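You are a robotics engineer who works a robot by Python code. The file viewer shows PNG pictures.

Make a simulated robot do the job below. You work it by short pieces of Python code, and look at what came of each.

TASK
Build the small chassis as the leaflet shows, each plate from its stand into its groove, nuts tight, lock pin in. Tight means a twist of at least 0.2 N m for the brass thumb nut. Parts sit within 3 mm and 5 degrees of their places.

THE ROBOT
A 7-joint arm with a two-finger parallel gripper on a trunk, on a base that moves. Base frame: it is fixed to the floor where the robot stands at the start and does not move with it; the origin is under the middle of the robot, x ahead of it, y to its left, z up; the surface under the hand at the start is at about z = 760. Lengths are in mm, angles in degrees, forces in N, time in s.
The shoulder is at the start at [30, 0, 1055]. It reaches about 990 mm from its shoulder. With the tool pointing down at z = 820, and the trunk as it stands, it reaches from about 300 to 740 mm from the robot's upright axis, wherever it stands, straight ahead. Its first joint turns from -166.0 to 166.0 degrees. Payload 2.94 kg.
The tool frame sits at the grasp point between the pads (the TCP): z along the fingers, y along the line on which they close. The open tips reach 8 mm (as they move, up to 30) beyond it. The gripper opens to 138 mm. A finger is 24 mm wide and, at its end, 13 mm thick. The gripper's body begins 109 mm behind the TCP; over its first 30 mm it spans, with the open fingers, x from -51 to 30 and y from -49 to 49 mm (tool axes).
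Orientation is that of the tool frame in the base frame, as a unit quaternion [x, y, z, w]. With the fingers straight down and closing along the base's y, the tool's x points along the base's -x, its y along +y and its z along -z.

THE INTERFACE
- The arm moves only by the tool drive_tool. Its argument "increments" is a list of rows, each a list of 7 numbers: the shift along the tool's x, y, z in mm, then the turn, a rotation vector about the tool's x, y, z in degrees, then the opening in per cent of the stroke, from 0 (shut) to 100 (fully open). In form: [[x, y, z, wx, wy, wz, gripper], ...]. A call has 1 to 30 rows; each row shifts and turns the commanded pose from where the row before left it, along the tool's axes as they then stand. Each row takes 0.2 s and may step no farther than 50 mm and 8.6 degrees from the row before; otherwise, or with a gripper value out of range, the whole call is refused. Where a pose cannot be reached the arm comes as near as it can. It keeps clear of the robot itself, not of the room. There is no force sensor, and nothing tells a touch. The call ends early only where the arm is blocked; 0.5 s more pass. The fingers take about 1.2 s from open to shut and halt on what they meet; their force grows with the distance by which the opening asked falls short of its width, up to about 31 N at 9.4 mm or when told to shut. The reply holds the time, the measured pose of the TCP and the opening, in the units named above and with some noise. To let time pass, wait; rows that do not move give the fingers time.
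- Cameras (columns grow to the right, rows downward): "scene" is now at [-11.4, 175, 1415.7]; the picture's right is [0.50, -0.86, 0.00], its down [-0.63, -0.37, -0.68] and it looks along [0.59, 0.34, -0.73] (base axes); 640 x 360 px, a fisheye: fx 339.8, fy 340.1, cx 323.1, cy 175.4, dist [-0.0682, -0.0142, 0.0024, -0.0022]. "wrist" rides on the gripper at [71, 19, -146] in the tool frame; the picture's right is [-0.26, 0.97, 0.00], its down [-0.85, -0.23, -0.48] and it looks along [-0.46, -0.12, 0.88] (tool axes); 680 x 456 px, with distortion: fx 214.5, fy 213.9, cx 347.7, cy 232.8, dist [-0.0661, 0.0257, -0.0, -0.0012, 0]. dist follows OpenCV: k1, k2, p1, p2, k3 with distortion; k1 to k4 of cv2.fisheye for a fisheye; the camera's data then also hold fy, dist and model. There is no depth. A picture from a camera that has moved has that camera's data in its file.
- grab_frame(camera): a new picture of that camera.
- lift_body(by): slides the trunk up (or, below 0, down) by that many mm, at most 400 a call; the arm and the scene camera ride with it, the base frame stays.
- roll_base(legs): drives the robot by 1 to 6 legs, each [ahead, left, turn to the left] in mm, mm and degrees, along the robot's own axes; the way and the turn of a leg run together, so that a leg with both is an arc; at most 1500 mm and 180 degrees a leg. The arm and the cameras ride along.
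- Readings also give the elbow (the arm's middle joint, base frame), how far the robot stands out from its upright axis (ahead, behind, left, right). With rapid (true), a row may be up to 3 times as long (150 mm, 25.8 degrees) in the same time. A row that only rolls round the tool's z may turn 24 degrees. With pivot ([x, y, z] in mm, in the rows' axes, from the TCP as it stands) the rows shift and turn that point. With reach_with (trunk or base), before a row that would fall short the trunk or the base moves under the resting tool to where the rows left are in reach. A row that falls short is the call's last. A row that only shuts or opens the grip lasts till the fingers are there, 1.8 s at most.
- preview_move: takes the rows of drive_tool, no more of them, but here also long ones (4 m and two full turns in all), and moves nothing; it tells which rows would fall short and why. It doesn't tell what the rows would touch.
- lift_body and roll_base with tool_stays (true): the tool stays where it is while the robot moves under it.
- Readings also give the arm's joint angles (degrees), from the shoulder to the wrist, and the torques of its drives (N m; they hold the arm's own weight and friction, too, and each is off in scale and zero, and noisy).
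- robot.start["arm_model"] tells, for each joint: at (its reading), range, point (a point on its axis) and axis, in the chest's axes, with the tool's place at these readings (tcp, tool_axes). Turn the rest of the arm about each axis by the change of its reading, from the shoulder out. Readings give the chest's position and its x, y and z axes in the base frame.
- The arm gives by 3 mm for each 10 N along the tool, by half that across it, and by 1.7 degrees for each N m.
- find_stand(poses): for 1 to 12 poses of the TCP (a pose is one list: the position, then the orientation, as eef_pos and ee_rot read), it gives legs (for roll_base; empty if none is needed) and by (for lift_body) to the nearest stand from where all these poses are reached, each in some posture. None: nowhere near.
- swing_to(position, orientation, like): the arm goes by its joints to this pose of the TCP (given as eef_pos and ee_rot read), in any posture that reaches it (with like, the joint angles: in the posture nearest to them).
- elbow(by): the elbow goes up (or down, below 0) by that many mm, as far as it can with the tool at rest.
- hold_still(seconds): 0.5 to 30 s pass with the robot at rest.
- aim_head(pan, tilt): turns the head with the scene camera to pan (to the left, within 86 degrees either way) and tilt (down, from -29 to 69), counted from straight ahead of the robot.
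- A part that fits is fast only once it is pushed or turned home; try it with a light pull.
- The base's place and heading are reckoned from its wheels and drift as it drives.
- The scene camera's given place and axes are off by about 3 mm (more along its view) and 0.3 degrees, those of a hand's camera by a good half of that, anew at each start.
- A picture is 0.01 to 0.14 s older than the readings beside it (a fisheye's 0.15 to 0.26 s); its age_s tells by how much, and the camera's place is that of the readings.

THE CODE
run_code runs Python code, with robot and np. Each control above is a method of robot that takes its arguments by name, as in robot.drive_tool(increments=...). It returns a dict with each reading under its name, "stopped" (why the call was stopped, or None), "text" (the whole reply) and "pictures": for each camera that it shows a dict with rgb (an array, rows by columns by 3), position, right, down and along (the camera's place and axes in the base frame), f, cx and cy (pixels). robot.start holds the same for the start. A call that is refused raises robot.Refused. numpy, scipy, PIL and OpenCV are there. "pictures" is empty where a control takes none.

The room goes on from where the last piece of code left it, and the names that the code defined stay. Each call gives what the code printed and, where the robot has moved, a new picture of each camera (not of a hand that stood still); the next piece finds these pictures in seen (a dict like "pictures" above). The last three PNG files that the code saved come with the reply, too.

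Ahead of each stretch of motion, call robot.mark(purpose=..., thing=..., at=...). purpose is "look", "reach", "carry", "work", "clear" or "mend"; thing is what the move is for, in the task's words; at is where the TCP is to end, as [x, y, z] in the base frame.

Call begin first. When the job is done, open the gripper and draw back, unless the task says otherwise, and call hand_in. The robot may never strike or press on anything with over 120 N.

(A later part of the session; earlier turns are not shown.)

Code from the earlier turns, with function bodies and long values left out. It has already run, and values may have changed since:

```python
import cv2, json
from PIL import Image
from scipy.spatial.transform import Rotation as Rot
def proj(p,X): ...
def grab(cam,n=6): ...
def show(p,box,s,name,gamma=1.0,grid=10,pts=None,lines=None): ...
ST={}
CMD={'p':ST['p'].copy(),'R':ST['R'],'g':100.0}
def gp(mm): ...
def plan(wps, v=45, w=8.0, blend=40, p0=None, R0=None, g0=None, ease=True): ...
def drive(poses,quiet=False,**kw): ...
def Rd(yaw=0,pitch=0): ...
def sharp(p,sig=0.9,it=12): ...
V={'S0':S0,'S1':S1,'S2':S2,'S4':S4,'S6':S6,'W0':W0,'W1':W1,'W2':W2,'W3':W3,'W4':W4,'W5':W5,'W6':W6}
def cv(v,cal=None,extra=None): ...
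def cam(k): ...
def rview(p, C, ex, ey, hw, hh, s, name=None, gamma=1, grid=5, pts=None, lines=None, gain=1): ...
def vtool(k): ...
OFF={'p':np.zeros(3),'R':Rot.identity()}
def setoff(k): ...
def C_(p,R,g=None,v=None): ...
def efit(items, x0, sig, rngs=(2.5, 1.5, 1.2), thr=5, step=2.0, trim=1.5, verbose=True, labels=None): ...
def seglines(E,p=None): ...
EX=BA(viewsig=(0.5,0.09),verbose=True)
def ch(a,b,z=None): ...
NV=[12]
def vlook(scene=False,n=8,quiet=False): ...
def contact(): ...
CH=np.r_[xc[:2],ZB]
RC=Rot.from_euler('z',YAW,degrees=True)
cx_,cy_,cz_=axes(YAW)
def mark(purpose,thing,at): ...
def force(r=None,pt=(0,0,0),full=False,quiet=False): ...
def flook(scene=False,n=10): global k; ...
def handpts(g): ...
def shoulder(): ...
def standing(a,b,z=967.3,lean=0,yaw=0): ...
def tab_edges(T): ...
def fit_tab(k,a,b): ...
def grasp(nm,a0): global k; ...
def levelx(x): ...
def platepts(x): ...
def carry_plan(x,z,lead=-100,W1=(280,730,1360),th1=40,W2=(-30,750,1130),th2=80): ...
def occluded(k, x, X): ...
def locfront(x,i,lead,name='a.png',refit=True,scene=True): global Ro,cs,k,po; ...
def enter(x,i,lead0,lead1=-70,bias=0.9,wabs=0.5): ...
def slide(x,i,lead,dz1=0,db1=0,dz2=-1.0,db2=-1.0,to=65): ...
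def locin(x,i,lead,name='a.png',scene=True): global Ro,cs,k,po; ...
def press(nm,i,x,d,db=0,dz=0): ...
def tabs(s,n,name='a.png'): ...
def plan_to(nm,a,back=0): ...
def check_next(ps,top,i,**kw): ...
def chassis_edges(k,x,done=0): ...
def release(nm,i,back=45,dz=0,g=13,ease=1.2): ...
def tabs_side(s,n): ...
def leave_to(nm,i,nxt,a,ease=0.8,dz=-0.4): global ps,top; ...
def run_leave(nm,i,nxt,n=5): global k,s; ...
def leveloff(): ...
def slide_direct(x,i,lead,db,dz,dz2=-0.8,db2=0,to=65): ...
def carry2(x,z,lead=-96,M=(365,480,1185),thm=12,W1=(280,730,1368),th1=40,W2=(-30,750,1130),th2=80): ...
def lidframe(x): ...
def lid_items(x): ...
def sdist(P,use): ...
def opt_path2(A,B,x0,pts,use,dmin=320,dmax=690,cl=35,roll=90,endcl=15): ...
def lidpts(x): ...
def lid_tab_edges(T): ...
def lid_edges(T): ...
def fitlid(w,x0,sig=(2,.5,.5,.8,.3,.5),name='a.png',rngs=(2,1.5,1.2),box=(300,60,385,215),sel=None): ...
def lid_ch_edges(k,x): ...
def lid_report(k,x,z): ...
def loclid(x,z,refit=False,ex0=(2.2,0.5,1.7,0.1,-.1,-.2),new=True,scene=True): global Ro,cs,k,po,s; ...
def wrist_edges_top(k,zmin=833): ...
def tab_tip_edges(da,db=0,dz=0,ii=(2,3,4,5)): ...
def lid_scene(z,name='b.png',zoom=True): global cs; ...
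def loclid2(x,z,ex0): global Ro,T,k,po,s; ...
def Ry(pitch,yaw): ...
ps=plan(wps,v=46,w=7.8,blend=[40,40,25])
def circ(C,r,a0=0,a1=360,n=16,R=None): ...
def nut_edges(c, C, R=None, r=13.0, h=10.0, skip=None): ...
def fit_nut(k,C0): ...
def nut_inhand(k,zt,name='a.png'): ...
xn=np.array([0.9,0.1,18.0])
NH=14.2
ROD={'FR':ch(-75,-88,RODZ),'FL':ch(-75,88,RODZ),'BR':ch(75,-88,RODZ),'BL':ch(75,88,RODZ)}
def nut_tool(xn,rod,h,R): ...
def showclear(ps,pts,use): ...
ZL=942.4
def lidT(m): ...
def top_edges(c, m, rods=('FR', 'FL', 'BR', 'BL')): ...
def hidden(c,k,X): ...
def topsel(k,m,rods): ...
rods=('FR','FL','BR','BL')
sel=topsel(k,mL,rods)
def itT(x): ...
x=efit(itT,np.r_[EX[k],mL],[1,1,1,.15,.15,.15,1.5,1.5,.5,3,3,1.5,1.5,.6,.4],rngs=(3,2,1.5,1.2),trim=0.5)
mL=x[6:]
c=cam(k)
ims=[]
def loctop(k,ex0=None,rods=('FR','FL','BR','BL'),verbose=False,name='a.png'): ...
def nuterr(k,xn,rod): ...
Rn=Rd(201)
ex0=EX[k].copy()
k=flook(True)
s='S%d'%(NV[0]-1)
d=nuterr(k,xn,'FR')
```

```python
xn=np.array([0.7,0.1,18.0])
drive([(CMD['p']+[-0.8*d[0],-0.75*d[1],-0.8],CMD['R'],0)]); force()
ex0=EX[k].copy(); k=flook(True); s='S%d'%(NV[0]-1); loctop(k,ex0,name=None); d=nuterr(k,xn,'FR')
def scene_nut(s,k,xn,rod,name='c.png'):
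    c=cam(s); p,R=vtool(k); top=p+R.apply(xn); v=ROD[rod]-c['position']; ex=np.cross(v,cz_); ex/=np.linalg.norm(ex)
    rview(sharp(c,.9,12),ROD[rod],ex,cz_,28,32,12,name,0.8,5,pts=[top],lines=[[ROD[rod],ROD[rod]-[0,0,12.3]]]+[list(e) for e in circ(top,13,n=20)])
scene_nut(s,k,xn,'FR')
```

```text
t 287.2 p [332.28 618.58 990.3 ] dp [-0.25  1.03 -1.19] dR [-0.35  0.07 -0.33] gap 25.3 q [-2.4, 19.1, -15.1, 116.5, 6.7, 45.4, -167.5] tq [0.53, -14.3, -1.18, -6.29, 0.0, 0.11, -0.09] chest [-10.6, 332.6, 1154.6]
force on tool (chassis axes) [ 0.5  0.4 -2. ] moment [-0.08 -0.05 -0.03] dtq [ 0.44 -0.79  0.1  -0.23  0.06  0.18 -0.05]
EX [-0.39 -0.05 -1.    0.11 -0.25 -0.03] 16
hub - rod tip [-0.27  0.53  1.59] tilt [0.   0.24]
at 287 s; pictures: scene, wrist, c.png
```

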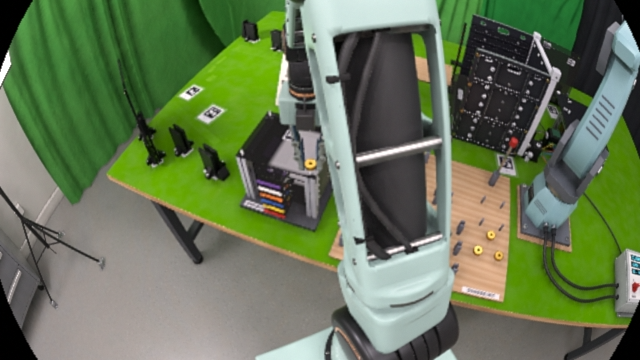

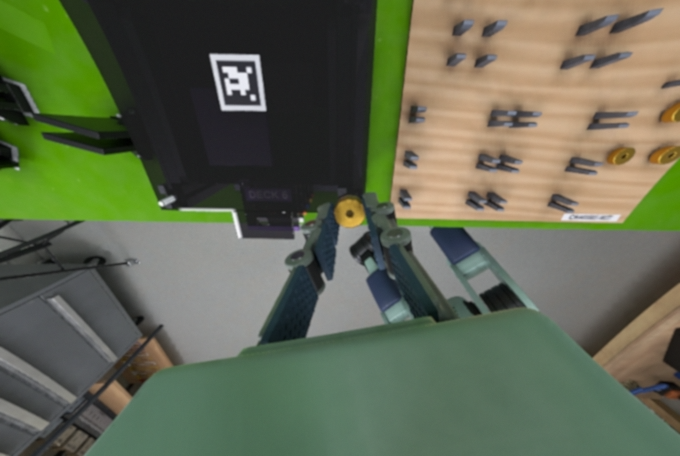

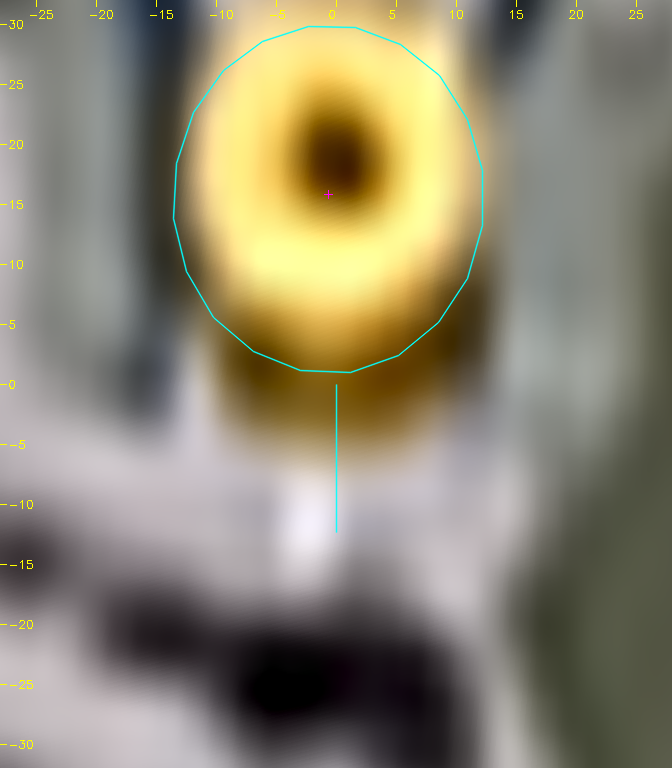

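```python
def nlook(rod,xn,scene=False,name=None,inh=None):
    global k,s,d
    ex0=EX[k].copy(); k=flook(scene); s='S%d'%(NV[0]-1); loctop(k,ex0,name=name); d=nuterr(k,xn,rod)
    if inh: nut_inhand(k,xn[2],inh)
    return d
mark('work','thumb nut',nut_tool(xn,'FR',-12,CMD['R']))
drive(plan([(CMD['p']+[0.1,-0.2,-3.5],None,0,2)],ease=False)); contact(); force(pt=(0,0,30))
nlook('FR',xn,inh='b.png')
```

```text
t 288.1 p [331.69 619.49 986.9 ] dp [-0.93  2.14 -1.09] dR [-0.35  0.07 -0.33] gap 25.3 q [-2.4, 19.5, -15.0, 116.6, 6.8, 45.0, -167.5] tq [-0.26, -13.7, -1.16, -6.44, -0.1, 0.0, -0.05] chest [-10.7, 332.6, 1154.7]
force on tool (chassis axes) [ 0.1 -0.2 -1.2] moment [ 0.1   0.   -0.02] dtq [-0.35 -0.12  0.14 -0.42 -0.04  0.07 -0.01]
EX [-0.89 -0.72 -1.4   0.11 -0.37 -0.09] 15
hub - rod tip [-0.57  1.29 -1.69] tilt [-0.05  0.21]
hole in hand [ 0.39  0.06 18.7 ] [349.48 213.62]
at 288 s; pictures: scene, wrist, b.png
```

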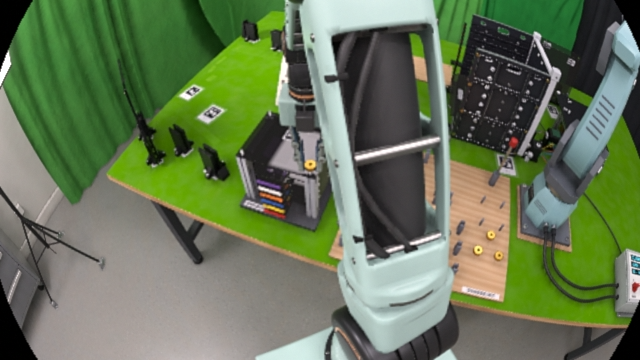

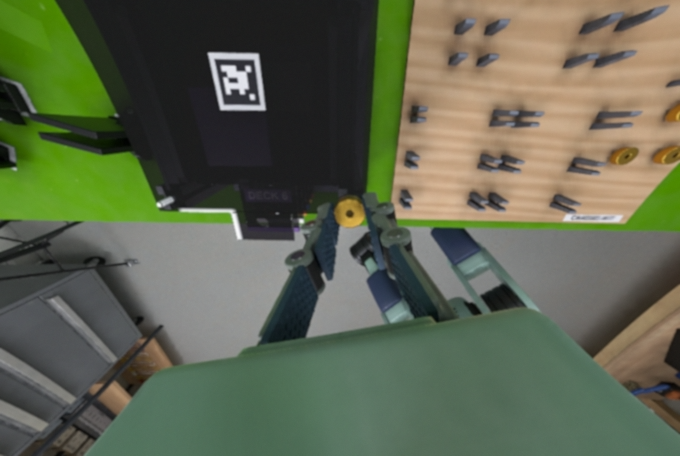

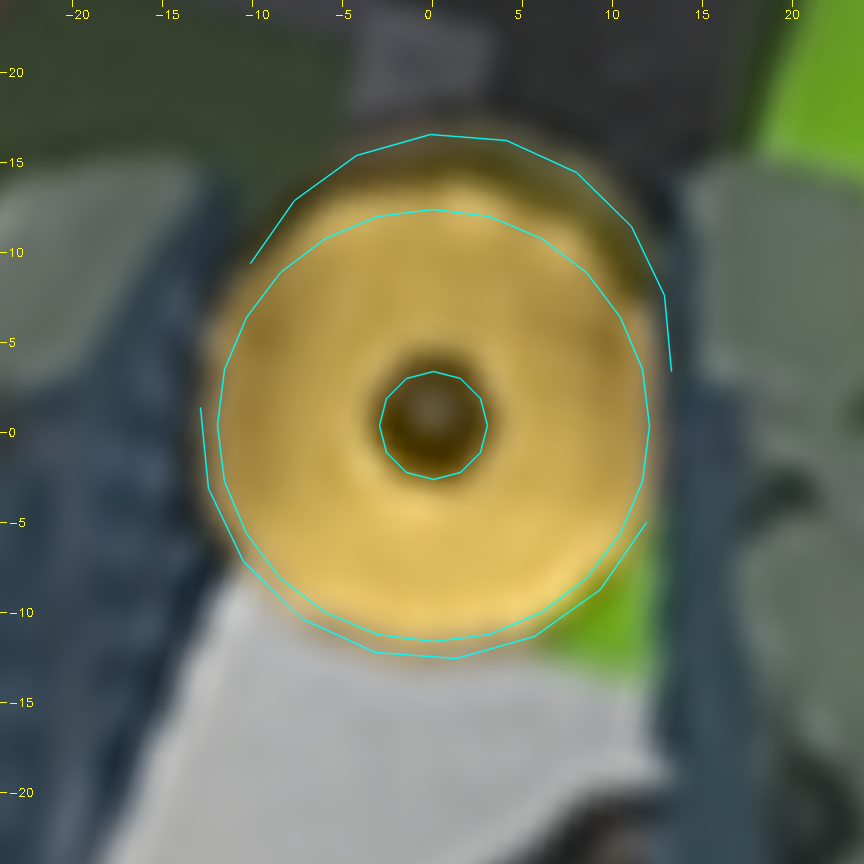

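```python
drive([(CMD['p']+[0.25,-0.5,-2.5],CMD['R'],0)]); contact(); force(pt=(0,0,30))
nlook('FR',xn,inh='b.png')
```

```text
t 288.6 p [332.85 616.96 985.6 ] dp [-0.02  0.12  0.11] dR [-0.35  0.07 -0.33] gap 25.3 q [-2.3, 19.6, -14.9, 116.8, 6.9, 44.6, -167.6] tq [-0.17, -13.3, -0.98, -6.54, -0.07, 0.06, 0.03] chest [-10.6, 332.6, 1154.6]
force on tool (chassis axes) [ 0.1 -0.4 -1.2] moment [ 0.17 -0.03  0.04] dtq [-0.26  0.29  0.31 -0.55 -0.01  0.13  0.07]
EX [-1.24  0.16 -0.95  0.17 -0.46 -0.04] 16
hub - rod tip [-0.68  0.5  -3.89] tilt [-0.17  0.12]
hole in hand [ 0.44  0.03 18.7 ] [349.43 213.57]
at 289 s; pictures: scene, wrist, b.png
```

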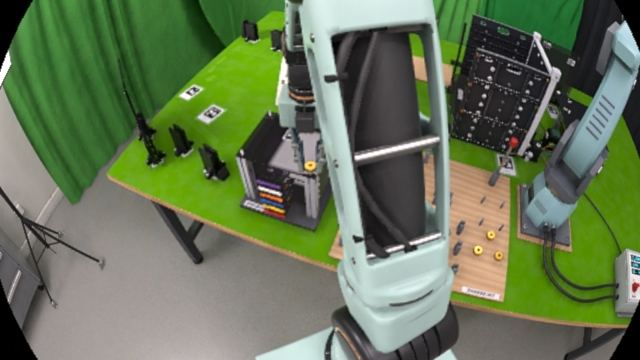

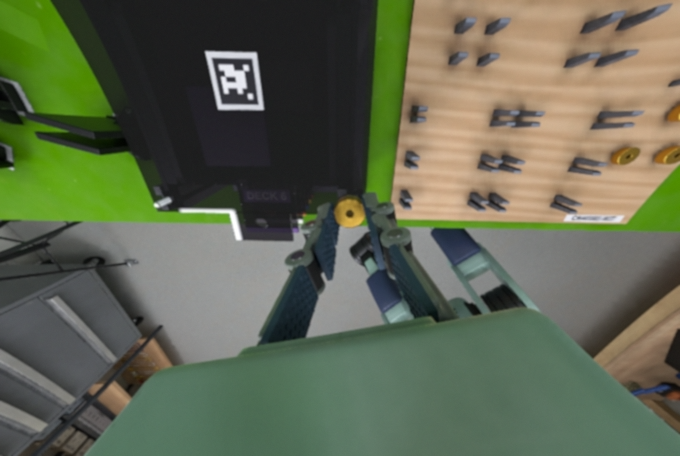

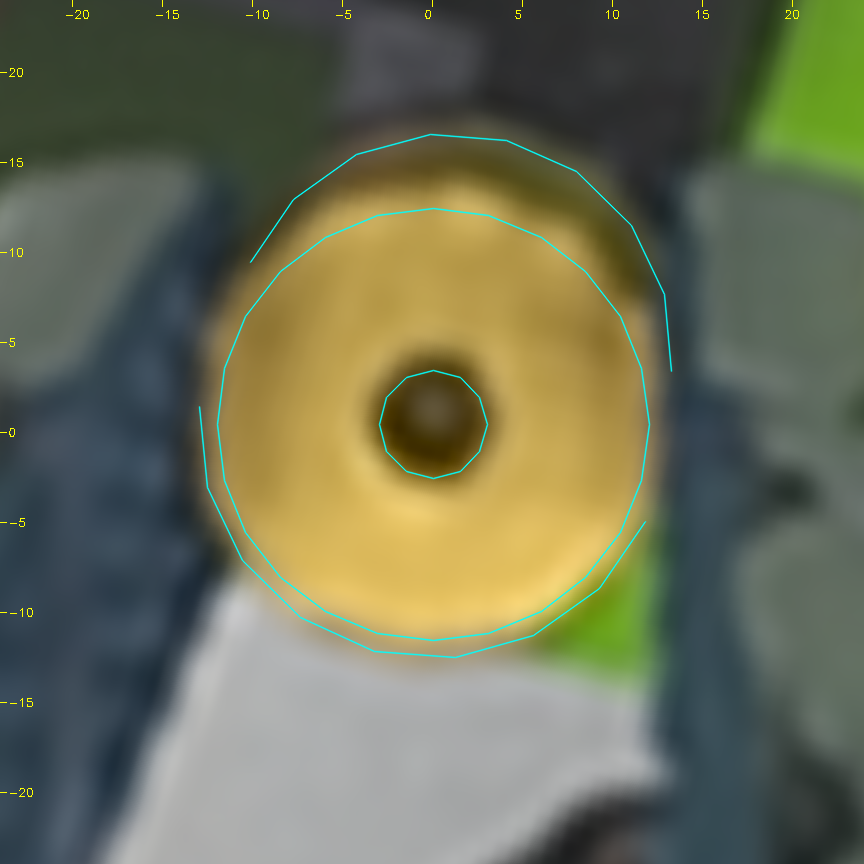

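```python
for j in range(3):
    drive([(CMD['p']+[0.1,-0.1,-2.2],CMD['R'],0)],quiet=True); contact(); f=force(pt=(0,0,30)); nlook('FR',xn,inh='b.png')
    if f[2]>0.8: break
```

```text
force on tool (chassis axes) [ 0.2 -0.3 -0.3] moment [ 0.07 -0.    0.02] dtq [-0.07  0.09  0.32 -0.16  0.03  0.05  0.03]
EX [-1.1   0.88 -0.63  0.18 -0.53 -0.08] 15
hub - rod tip [-0.65  0.66 -6.31] tilt [-0.2   0.12]
hole in hand [ 0.44  0.03 18.7 ] [349.43 213.57]
force on tool (chassis axes) [-0.6 -1.1 -1. ] moment [ 0.01 -0.15 -0.02] dtq [ 0.39  0.16  0.44 -1.04  0.19 -0.12 -0.04]
EX [-2.04  1.12 -1.88  0.19 -0.55 -0.08] 15
hub - rod tip [-0.25  0.58 -8.4 ] tilt [-0.08  0.22]
hole in hand [ 0.47  0.08 18.7 ] [349.48 213.53]
force on tool (chassis axes) [-1.9 -1.5  0. ] moment [-0.15 -0.04 -0.03] dtq [ 0.49 -0.92  0.09 -1.22  0.19 -0.78 -0.06]
EX [-2.33  0.71 -1.5   0.27 -0.5  -0.05] 15
hub - rod tip [ -0.46   0.05 -10.91] tilt [-0.14  0.16]
hole in hand [-0.63 -0.08 18.7 ] [349.62 214.72]
at 290 s; pictures: scene, wrist, b.png
```

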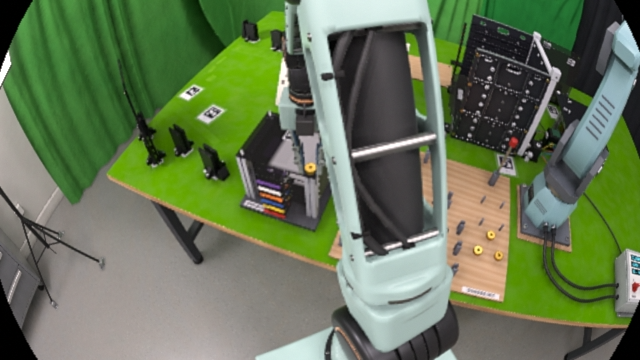

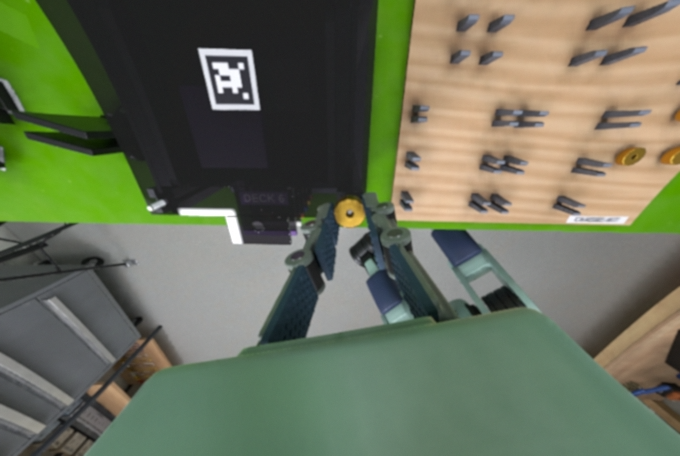

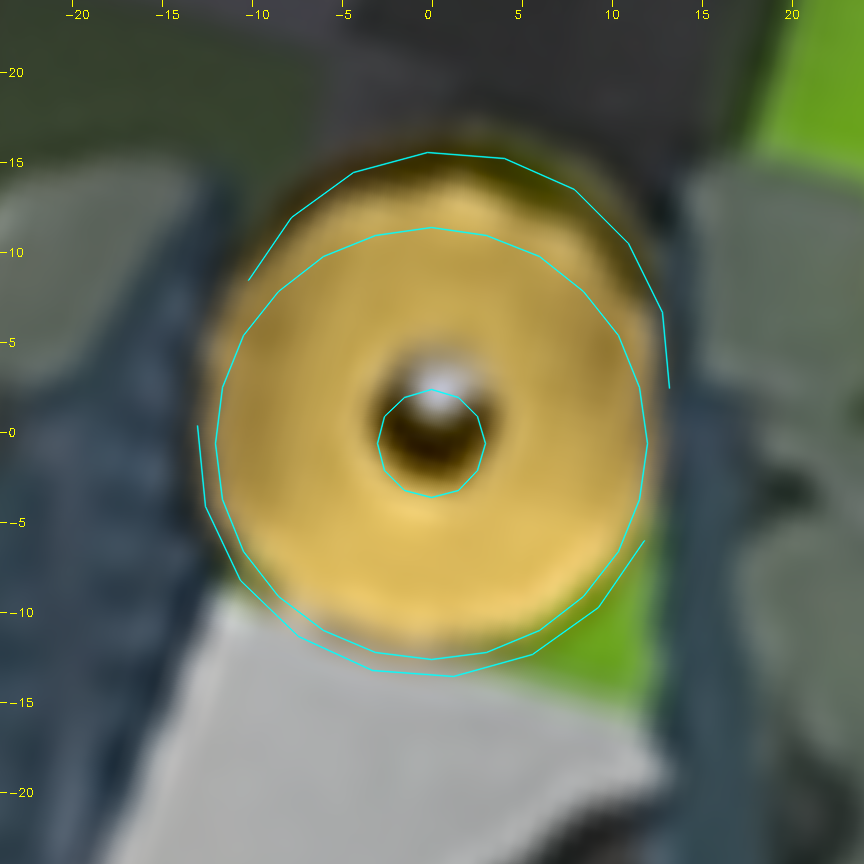

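```python
drive([(CMD['p']+[-0.1,-0.1,-1.0],CMD['R'],0)]); contact(); f=force(pt=(0,0,30)); nlook('FR',xn,scene=True,inh='b.png'); scene_nut(s,k,xn,'FR')
```

```text
t 290.6 p [332.65 616.97 978.3 ] dp [-0.42  0.53  0.41] dR [-0.37  0.18 -0.33] gap 25.3 q [-1.9, 20.5, -14.7, 117.0, 7.3, 43.8, -168.0] tq [0.46, -13.78, -1.56, -7.26, -0.07, -0.64, -0.04] chest [-10.9, 332.4, 1154.7]
force on tool (chassis axes) [-2.1 -1.  -0.3] moment [ 0.02 -0.08  0.01] dtq [ 0.37 -0.03 -0.24 -1.38 -0.02 -0.57  0.  ]
EX [-2.26  0.68 -1.53  0.3  -0.49 -0.04] 15
hub - rod tip [ -0.46   0.05 -10.91] tilt [-0.12  0.12]
hole in hand [-0.62 -0.12 18.7 ] [349.57 214.72]
at 291 s; pictures: scene, wrist, b.png, c.png
```

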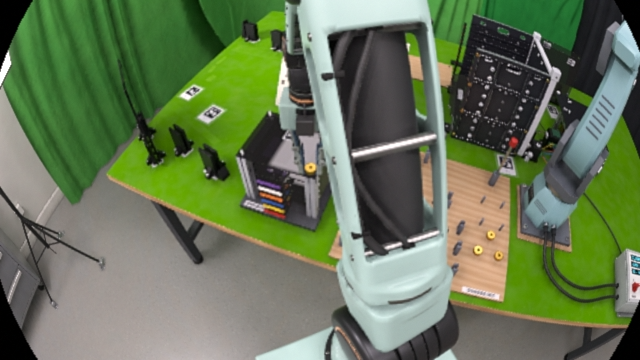

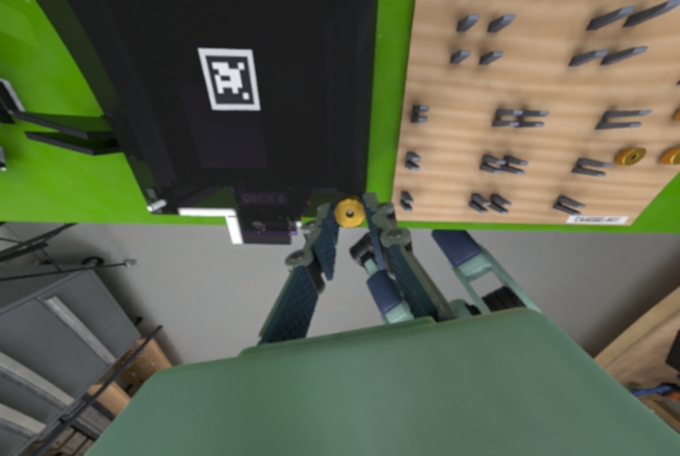

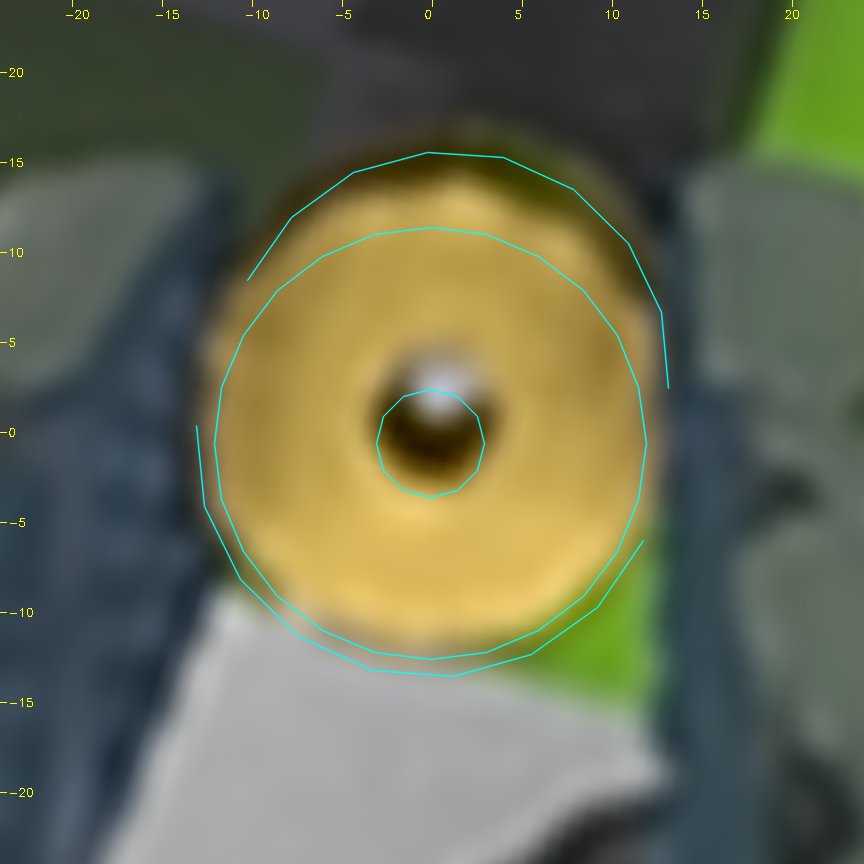

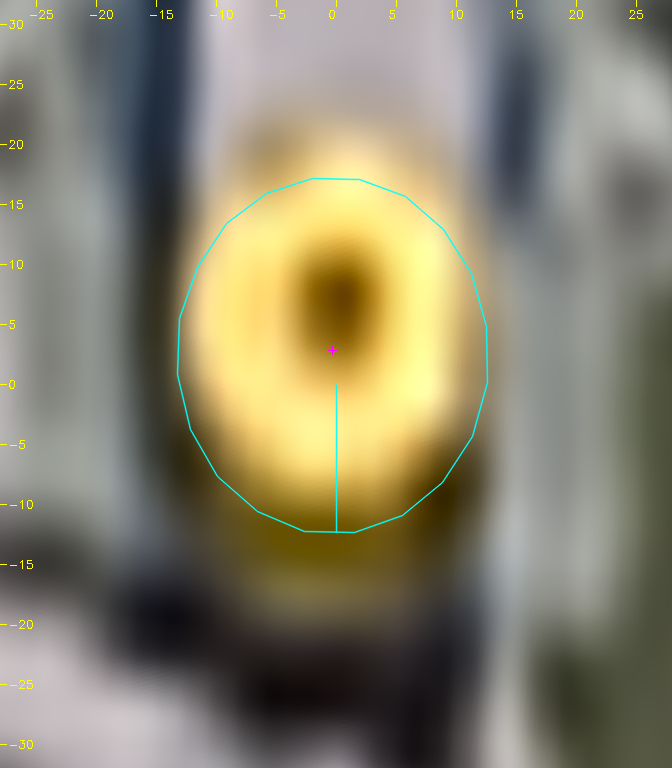

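```python
drive([(CMD['p']+[-0.3,-0.1,-2.0],CMD['R'],0)]); contact(); f=force(pt=(0,0,30)); nlook('FR',xn,scene=True,inh='b.png'); scene_nut(s,k,xn,'FR')
```

```text
t 291.0 p [332.55 616.97 978.3 ] dp [-0.22  0.63  2.41] dR [-0.37  0.18 -0.33] gap 25.3 q [-1.9, 20.5, -14.6, 117.0, 7.3, 43.7, -168.0] tq [0.79, -11.43, -1.08, -6.49, -0.01, -0.88, -0.08] chest [-10.9, 331.8, 1155.4]
force on tool (chassis axes) [-2.9 -1.7  5.1] moment [ 0.03 -0.15 -0.03] dtq [ 0.7   2.33  0.23 -0.61  0.04 -0.81 -0.04]
EX [-2.19  0.72 -1.52  0.3  -0.48 -0.04] 15
hub - rod tip [ -0.46   0.05 -10.92] tilt [-0.13  0.1 ]
hole in hand [-0.62 -0.12 18.7 ] [349.57 214.72]
at 291 s; pictures: scene, wrist, b.png, c.png
```

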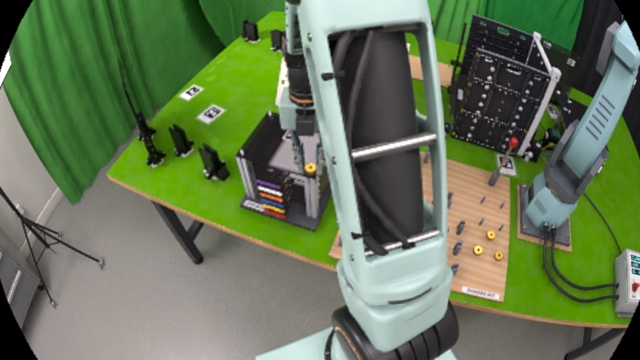

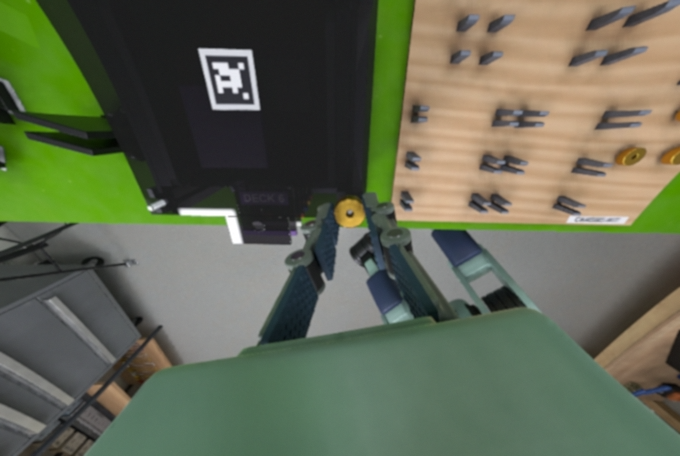

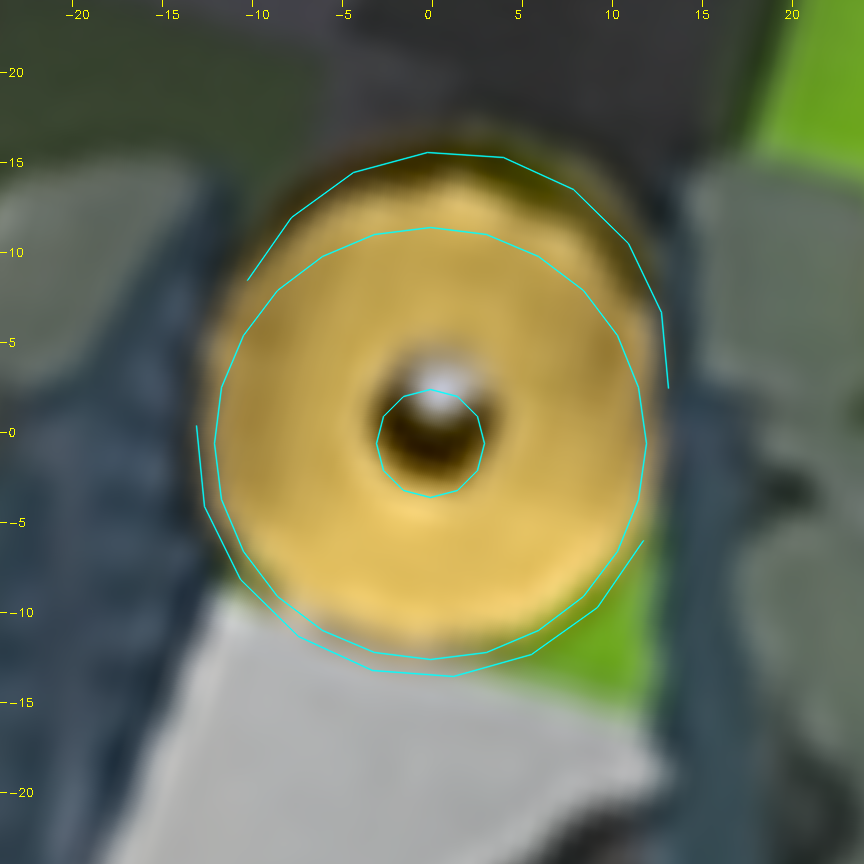

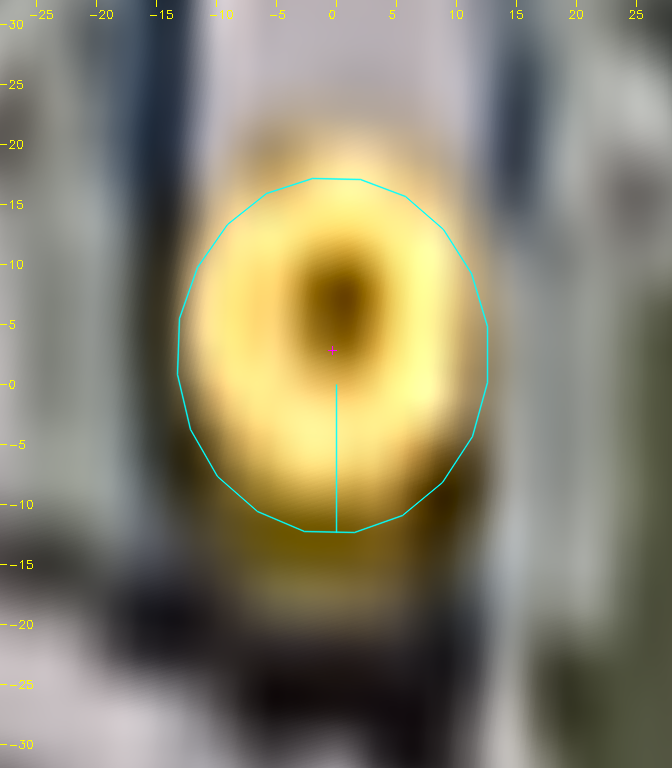

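```python
def turn(deg,g=None,stepd=24,dz=0):
    n=int(np.ceil(abs(deg)/stepd-1e-9)); p=CMD['p'].copy(); R=CMD['R']; g=CMD['g'] if g is None else g
    return [(p,R*Rot.from_euler('z',deg*(j+1)/n,degrees=True),g) for j in range(n)]
def tstat():
    r=ST['r']; f=force(pt=(0,0,25),full=True,quiet=True); print('q7 %.1f tq7 %.2f z %.1f dp %s gap %.1f dRz %.2f f %s'%(r['joint angles'][6],r['joint torques'][6],ST['p'][2],(ST['p']-CMD['p']).round(1),ST['gap'],(ST['R']*CMD['R'].inv()).as_rotvec(degrees=True)[2],f.round(2)),r['joint angles'][:6]); return r['joint torques'][6]
for j in range(3):
    drive(turn(40,gp(19.5),20),quiet=True); contact(); t7=tstat()
    if abs(t7)>0.25: break
nlook('FR',xn,scene=True,name='a.png',inh='b.png')
```

```text
q7 -132.2 tq7 -0.03 z 977.8 dp [-0.4  1.8  1.9] gap 25.3 dRz 0.17 f [-0.71  1.9   4.   -0.21  0.42  0.01] [-7.5, 21.0, -21.5, 117.2, 11.3, 43.8]
q7 -97.0 tq7 0.01 z 977.6 dp [0.  2.2 1.7] gap 25.3 dRz -0.12 f [-2.84 -0.43  6.53  0.29 -0.2   0.05] [-15.6, 22.5, -31.1, 117.3, 16.9, 44.3]
q7 -62.2 tq7 -0.03 z 978.3 dp [1.7 2.3 2.4] gap 25.3 dRz 0.07 f [ 1.21  1.62  3.76  0.07 -0.    0.01] [-23.9, 24.7, -41.2, 117.5, 23.0, 45.3]
EX [-3.97  1.35 -2.62  0.29 -0.36  0.11] 4
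hub - rod tip [ -3.5    3.75 -12.22] tilt [-0.66 -0.78]
hole in hand [ 0.96  0.91 18.7 ] [350.27 212.78]
at 294 s; pictures: scene, wrist, a.png, b.png
```

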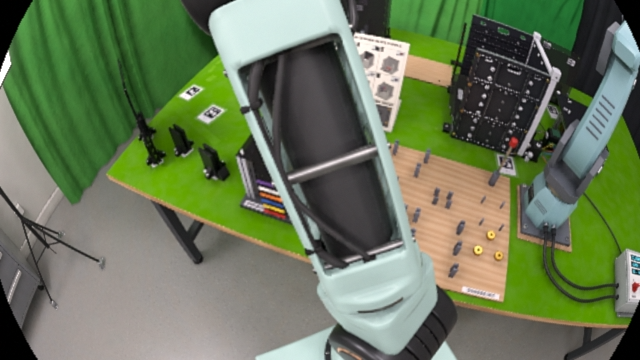

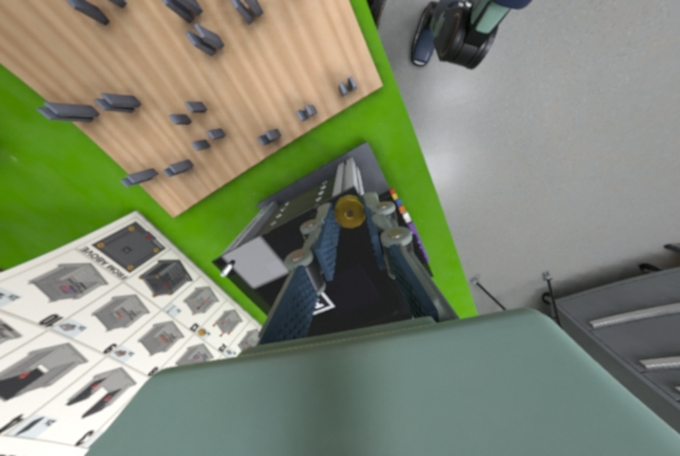

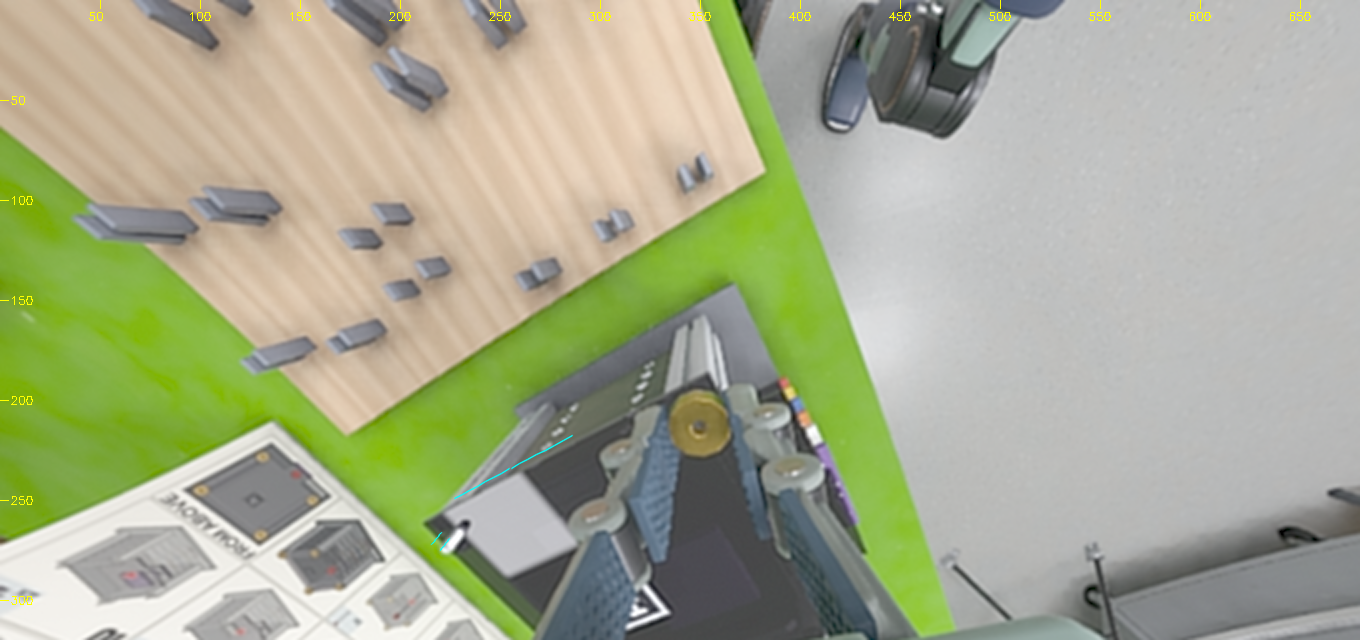

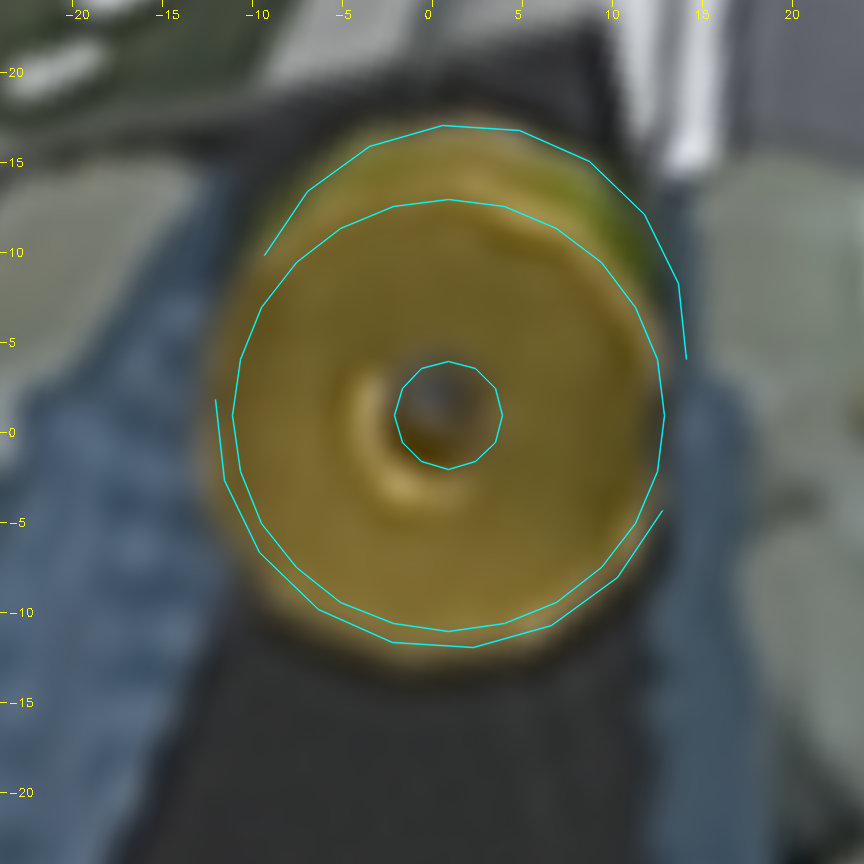

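```python
import inspect
tstat()
mark('work','thumb nut',CMD['p'])
for i in range(4):
    drive(turn(48,gp(19.5),24),quiet=True); contact(); tq=tstat()
    if abs(tq+0.05)>0.2 or ST['r']['joint angles'][6]>125: break
```

```text
q7 -62.2 tq7 -0.03 z 978.3 dp [1.7 2.3 2.4] gap 25.3 dRz 0.07 f [ 1.21  1.62  3.76  0.07 -0.    0.01] [-23.9, 24.7, -41.2, 117.5, 23.0, 45.3]
q7 -21.2 tq7 -0.06 z 977.4 dp [2.4 1.2 1.5] gap 25.3 dRz -0.04 f [ 2.59  0.84  4.85  0.03 -0.25 -0.03] [-32.5, 28.9, -52.3, 117.5, 31.0, 47.8]
q7 18.9 tq7 -0.01 z 976.9 dp [1.6 2.3 1. ] gap 25.3 dRz 0.11 f [ 4.18 -1.62  4.67  0.3   0.06  0.04] [-39.9, 35.3, -63.3, 117.4, 40.4, 52.3]
q7 59.4 tq7 0.01 z 977.9 dp [ 0.4 -0.5  2. ] gap 25.3 dRz 0.02 f [ 1.17 -4.23  5.67  0.62 -0.34  0.06] [-44.9, 43.2, -72.7, 117.5, 49.8, 58.5]
q7 101.2 tq7 -0.02 z 977.4 dp [0.6 0.4 1.5] gap 25.3 dRz 0.08 f [-0.39 -2.11  4.76  0.49 -0.25  0.03] [-47.7, 51.7, -80.2, 117.6, 57.8, 66.0]
at 297 s; pictures: scene, wrist
```

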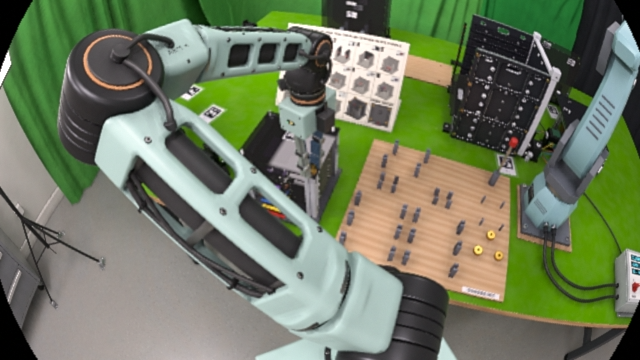

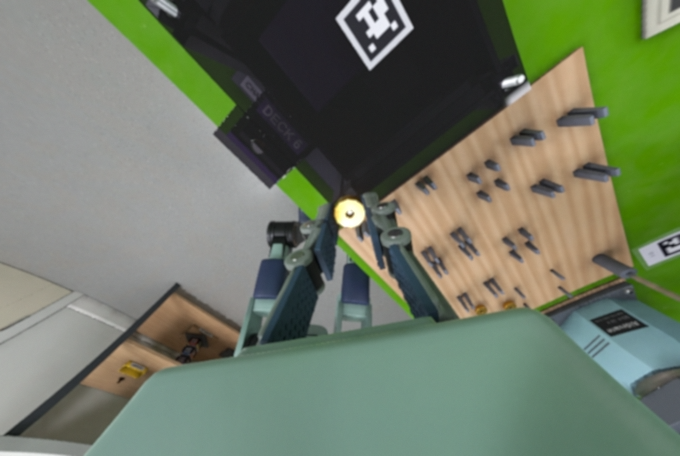

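```python
for i in range(2):
    drive(turn(36,gp(19.5),18),quiet=True); contact(); tq=tstat()
    if abs(tq+0.05)>0.2 or ST['r']['joint angles'][6]>140: break
w=grab('wrist'); show(w,(290,160,410,260),8,'a.png',0.6,10)
```

```text
q7 134.1 tq7 0.02 z 977.3 dp [0.2 0.8 1.4] gap 25.3 dRz -0.04 f [-1.61 -1.14  5.4   0.47 -0.06  0.07] [-48.7, 57.6, -84.5, 117.5, 62.5, 71.3]
q7 168.0 tq7 0.02 z 975.7 dp [-0.6  1.3 -0.2] gap 25.3 dRz -0.40 f [-0.04 -0.36  3.92  0.4  -0.63  0.06] [-49.3, 63.2, -88.2, 117.6, 66.7, 76.4]
at 298 s; pictures: scene, wrist, a.png
```

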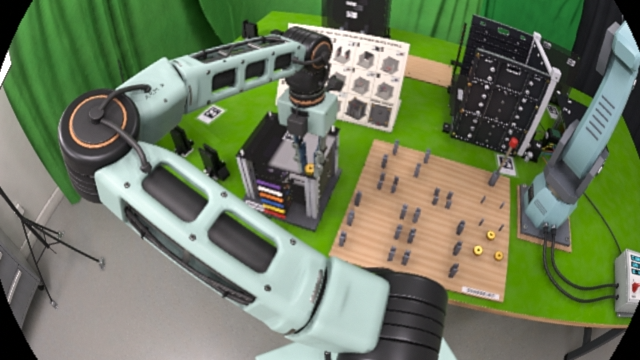

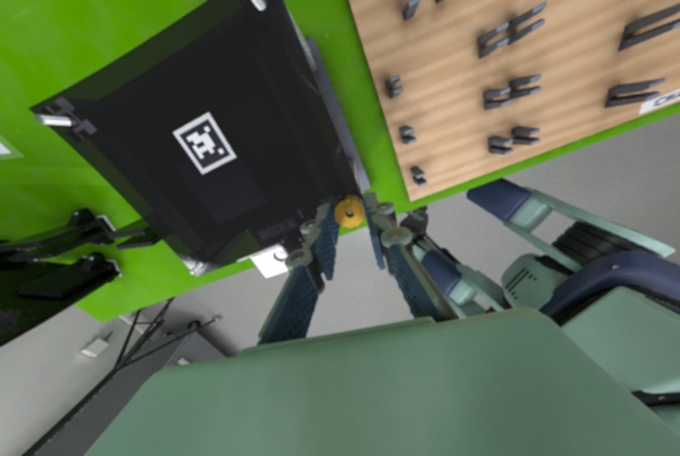

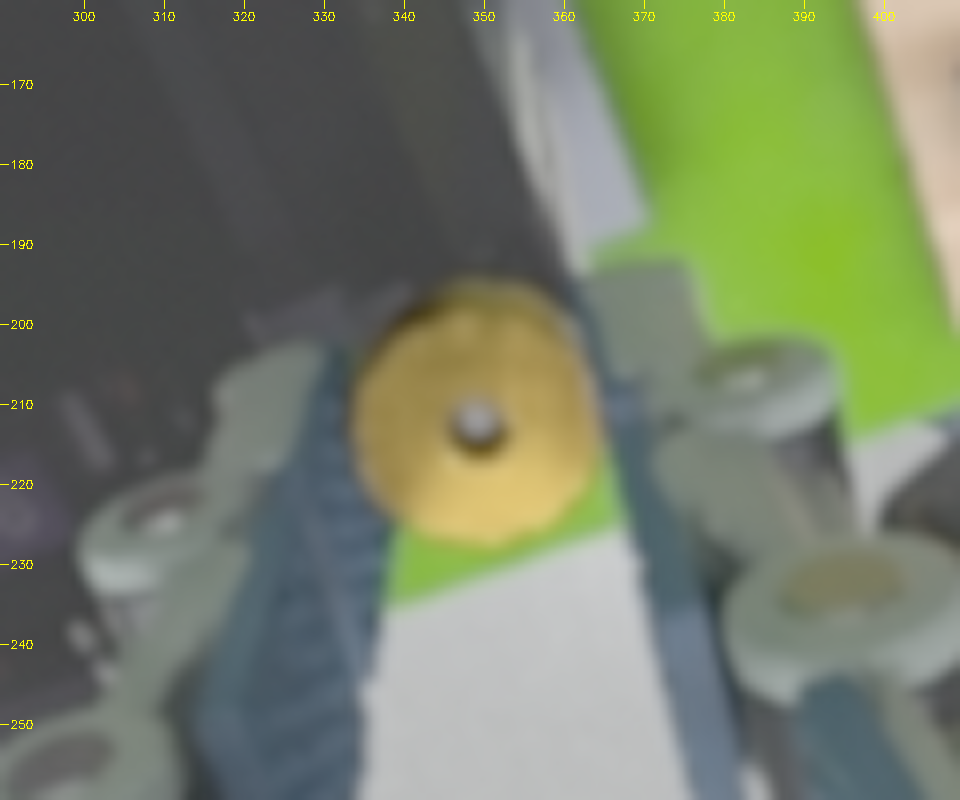

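```python
print(xn, k, EX[k], OFF)
EX[k]=np.zeros(6) if False else EX[k]
k=flook(False); loctop(k,np.zeros(6),name='a.png'); d=nuterr(k,xn,'FR'); x2=nut_inhand(k,xn[2],'b.png')
```

```text
[ 0.7  0.1 18. ] W125 [-3.97  1.35 -2.62  0.29 -0.36  0.11] {'p': array([-1.06,  0.67, -1.89]), 'R': Rotation.from_matrix(array([[ 1.,  0., -0.],
                            [-0.,  1.,  0.],
                            [ 0., -0.,  1.]]))}
EX [ 1.33  0.89 -0.73  0.03  0.05  0.08] 21
hub - rod tip [ -0.43  -0.08 -10.51] tilt [-0.01  0.01]
hole in hand [-0.64 -0.04 18.7 ] [349.68 214.72]
at 298 s; pictures: a.png, b.png
```

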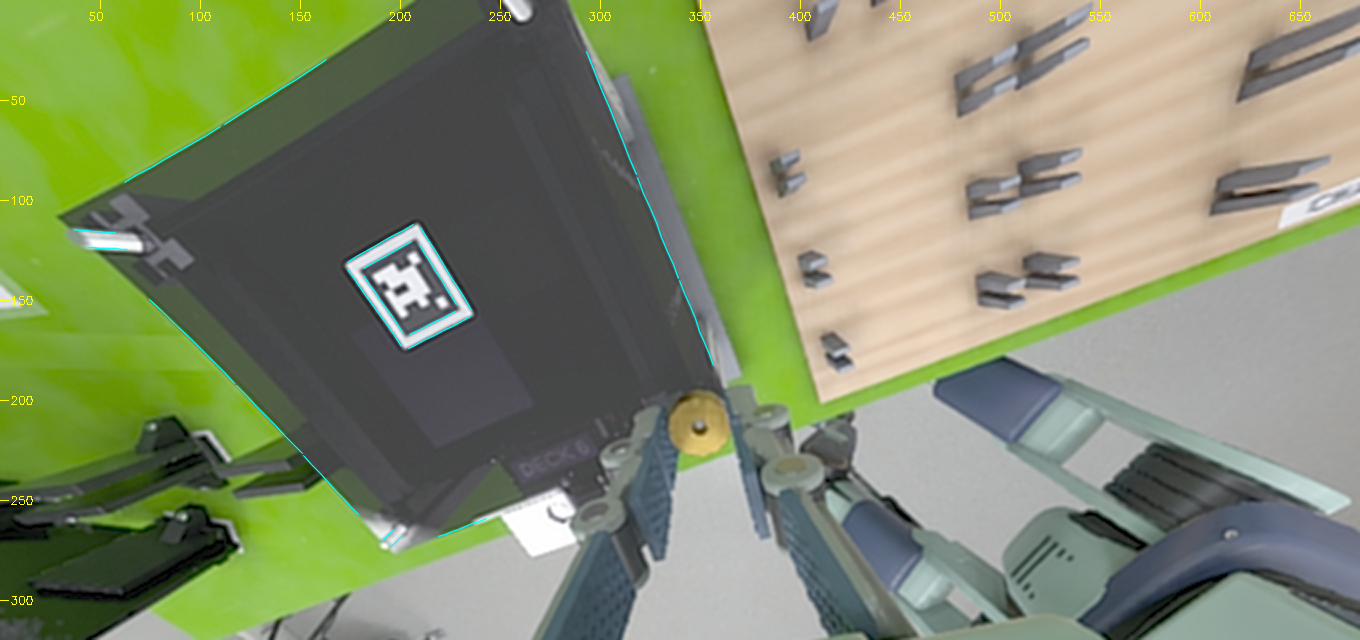

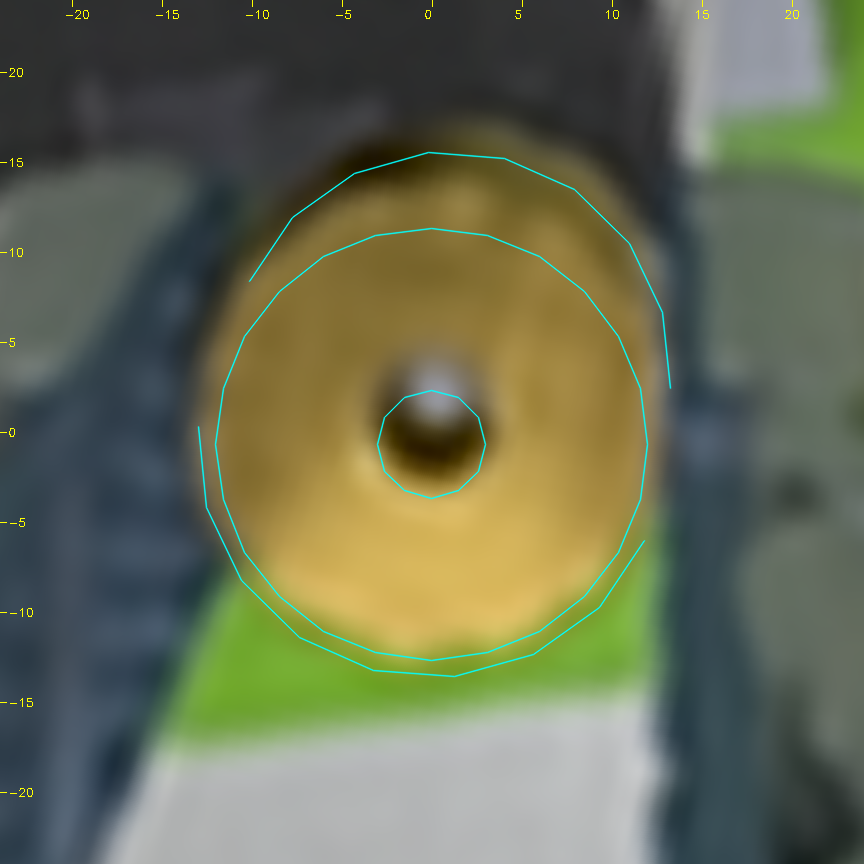

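```python
ks=[kk for kk in V if kk.startswith('W')][-6:]; print(ks)
tiles=[]
for kk in ks:
    im=V[kk]['f32'][193:233,329:369]; im=cv2.resize(im,None,fx=10,fy=10,interpolation=cv2.INTER_CUBIC); im=(255*(np.clip(im,0,255)/255)**0.7).astype(np.uint8).copy(); cv2.putText(im,kk+' z%.1f'%V[kk]['cmd'][0][2],(5,15),cv2.FONT_HERSHEY_SIMPLEX,.5,(255,255,0),1); tiles.append(im)
Image.fromarray(np.vstack([np.hstack(tiles[:3]),np.hstack(tiles[3:])])).save('a.png')
```

```text
['W121', 'W122', 'W123', 'W124', 'W125', 'W126']
at 298 s; pictures: a.png
```

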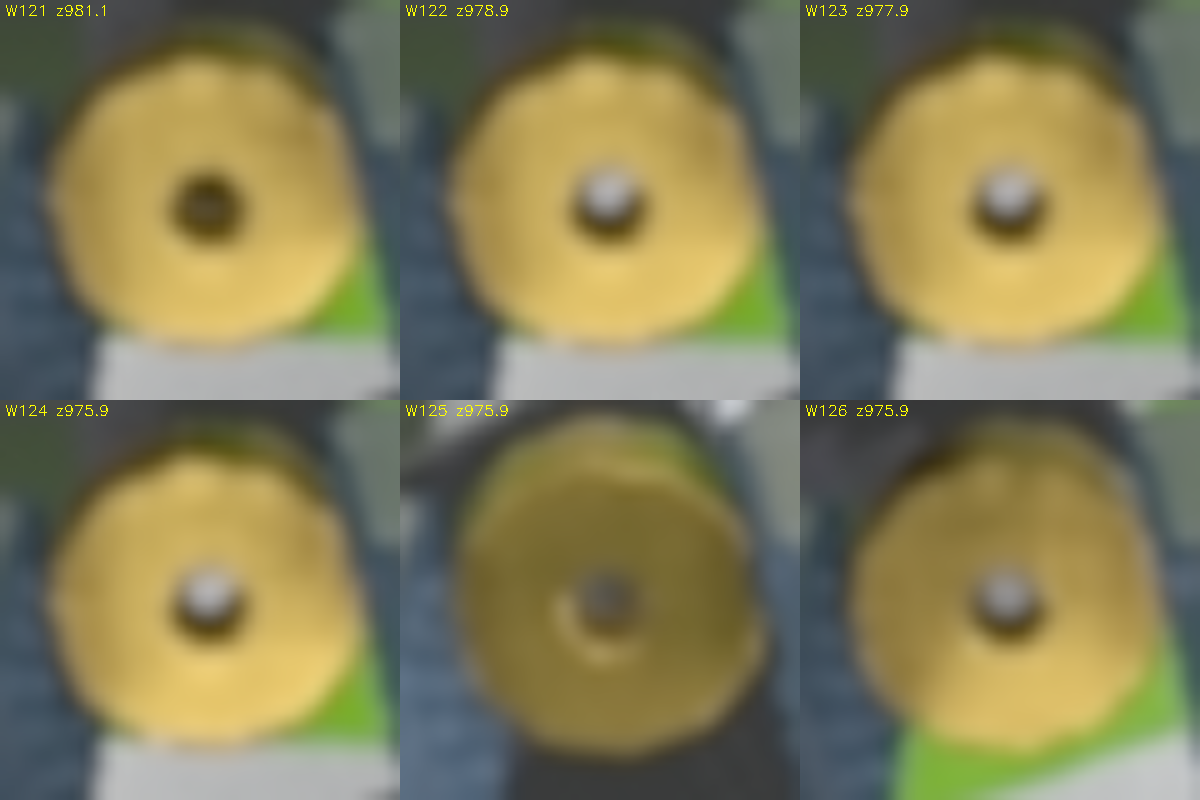

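```python
pz=CMD['p'].copy(); mark('work','thumb nut',pz+[0,0,4])
drive(plan([(pz+[0,0,4.0],None,gp(19.5))],v=2,ease=False),quiet=True); contact(); tstat()
k=flook(False); loctop(k,EX['W126'],name=None); d=nuterr(k,xn,'FR')
ks=['W124','W126',k]; tiles=[]
for kk in ks:
    im=V[kk]['f32'][193:233,329:369]; im=cv2.resize(im,None,fx=10,fy=10,interpolation=cv2.INTER_CUBIC); im=(255*(np.clip(im,0,255)/255)**0.7).astype(np.uint8).copy(); cv2.putText(im,kk+' z%.1f'%V[kk]['cmd'][0][2],(5,15),cv2.FONT_HERSHEY_SIMPLEX,.5,(255,255,0),1); tiles.append(im)
Image.fromarray(np.hstack(tiles)).save('a.png')
```

```text
q7 168.0 tq7 -0.01 z 975.7 dp [-0.5  1.3 -4.2] gap 25.3 dRz -0.40 f [ 2.23 -0.53 -4.57  0.13  0.41  0.03] [-49.2, 63.2, -88.2, 117.6, 66.5, 76.4]
EX [ 1.35  0.74 -0.75  0.03  0.03  0.04] 21
hub - rod tip [ -0.35  -0.13 -10.54] tilt [0.07 0.05]
at 299 s; pictures: scene, wrist, a.png
```

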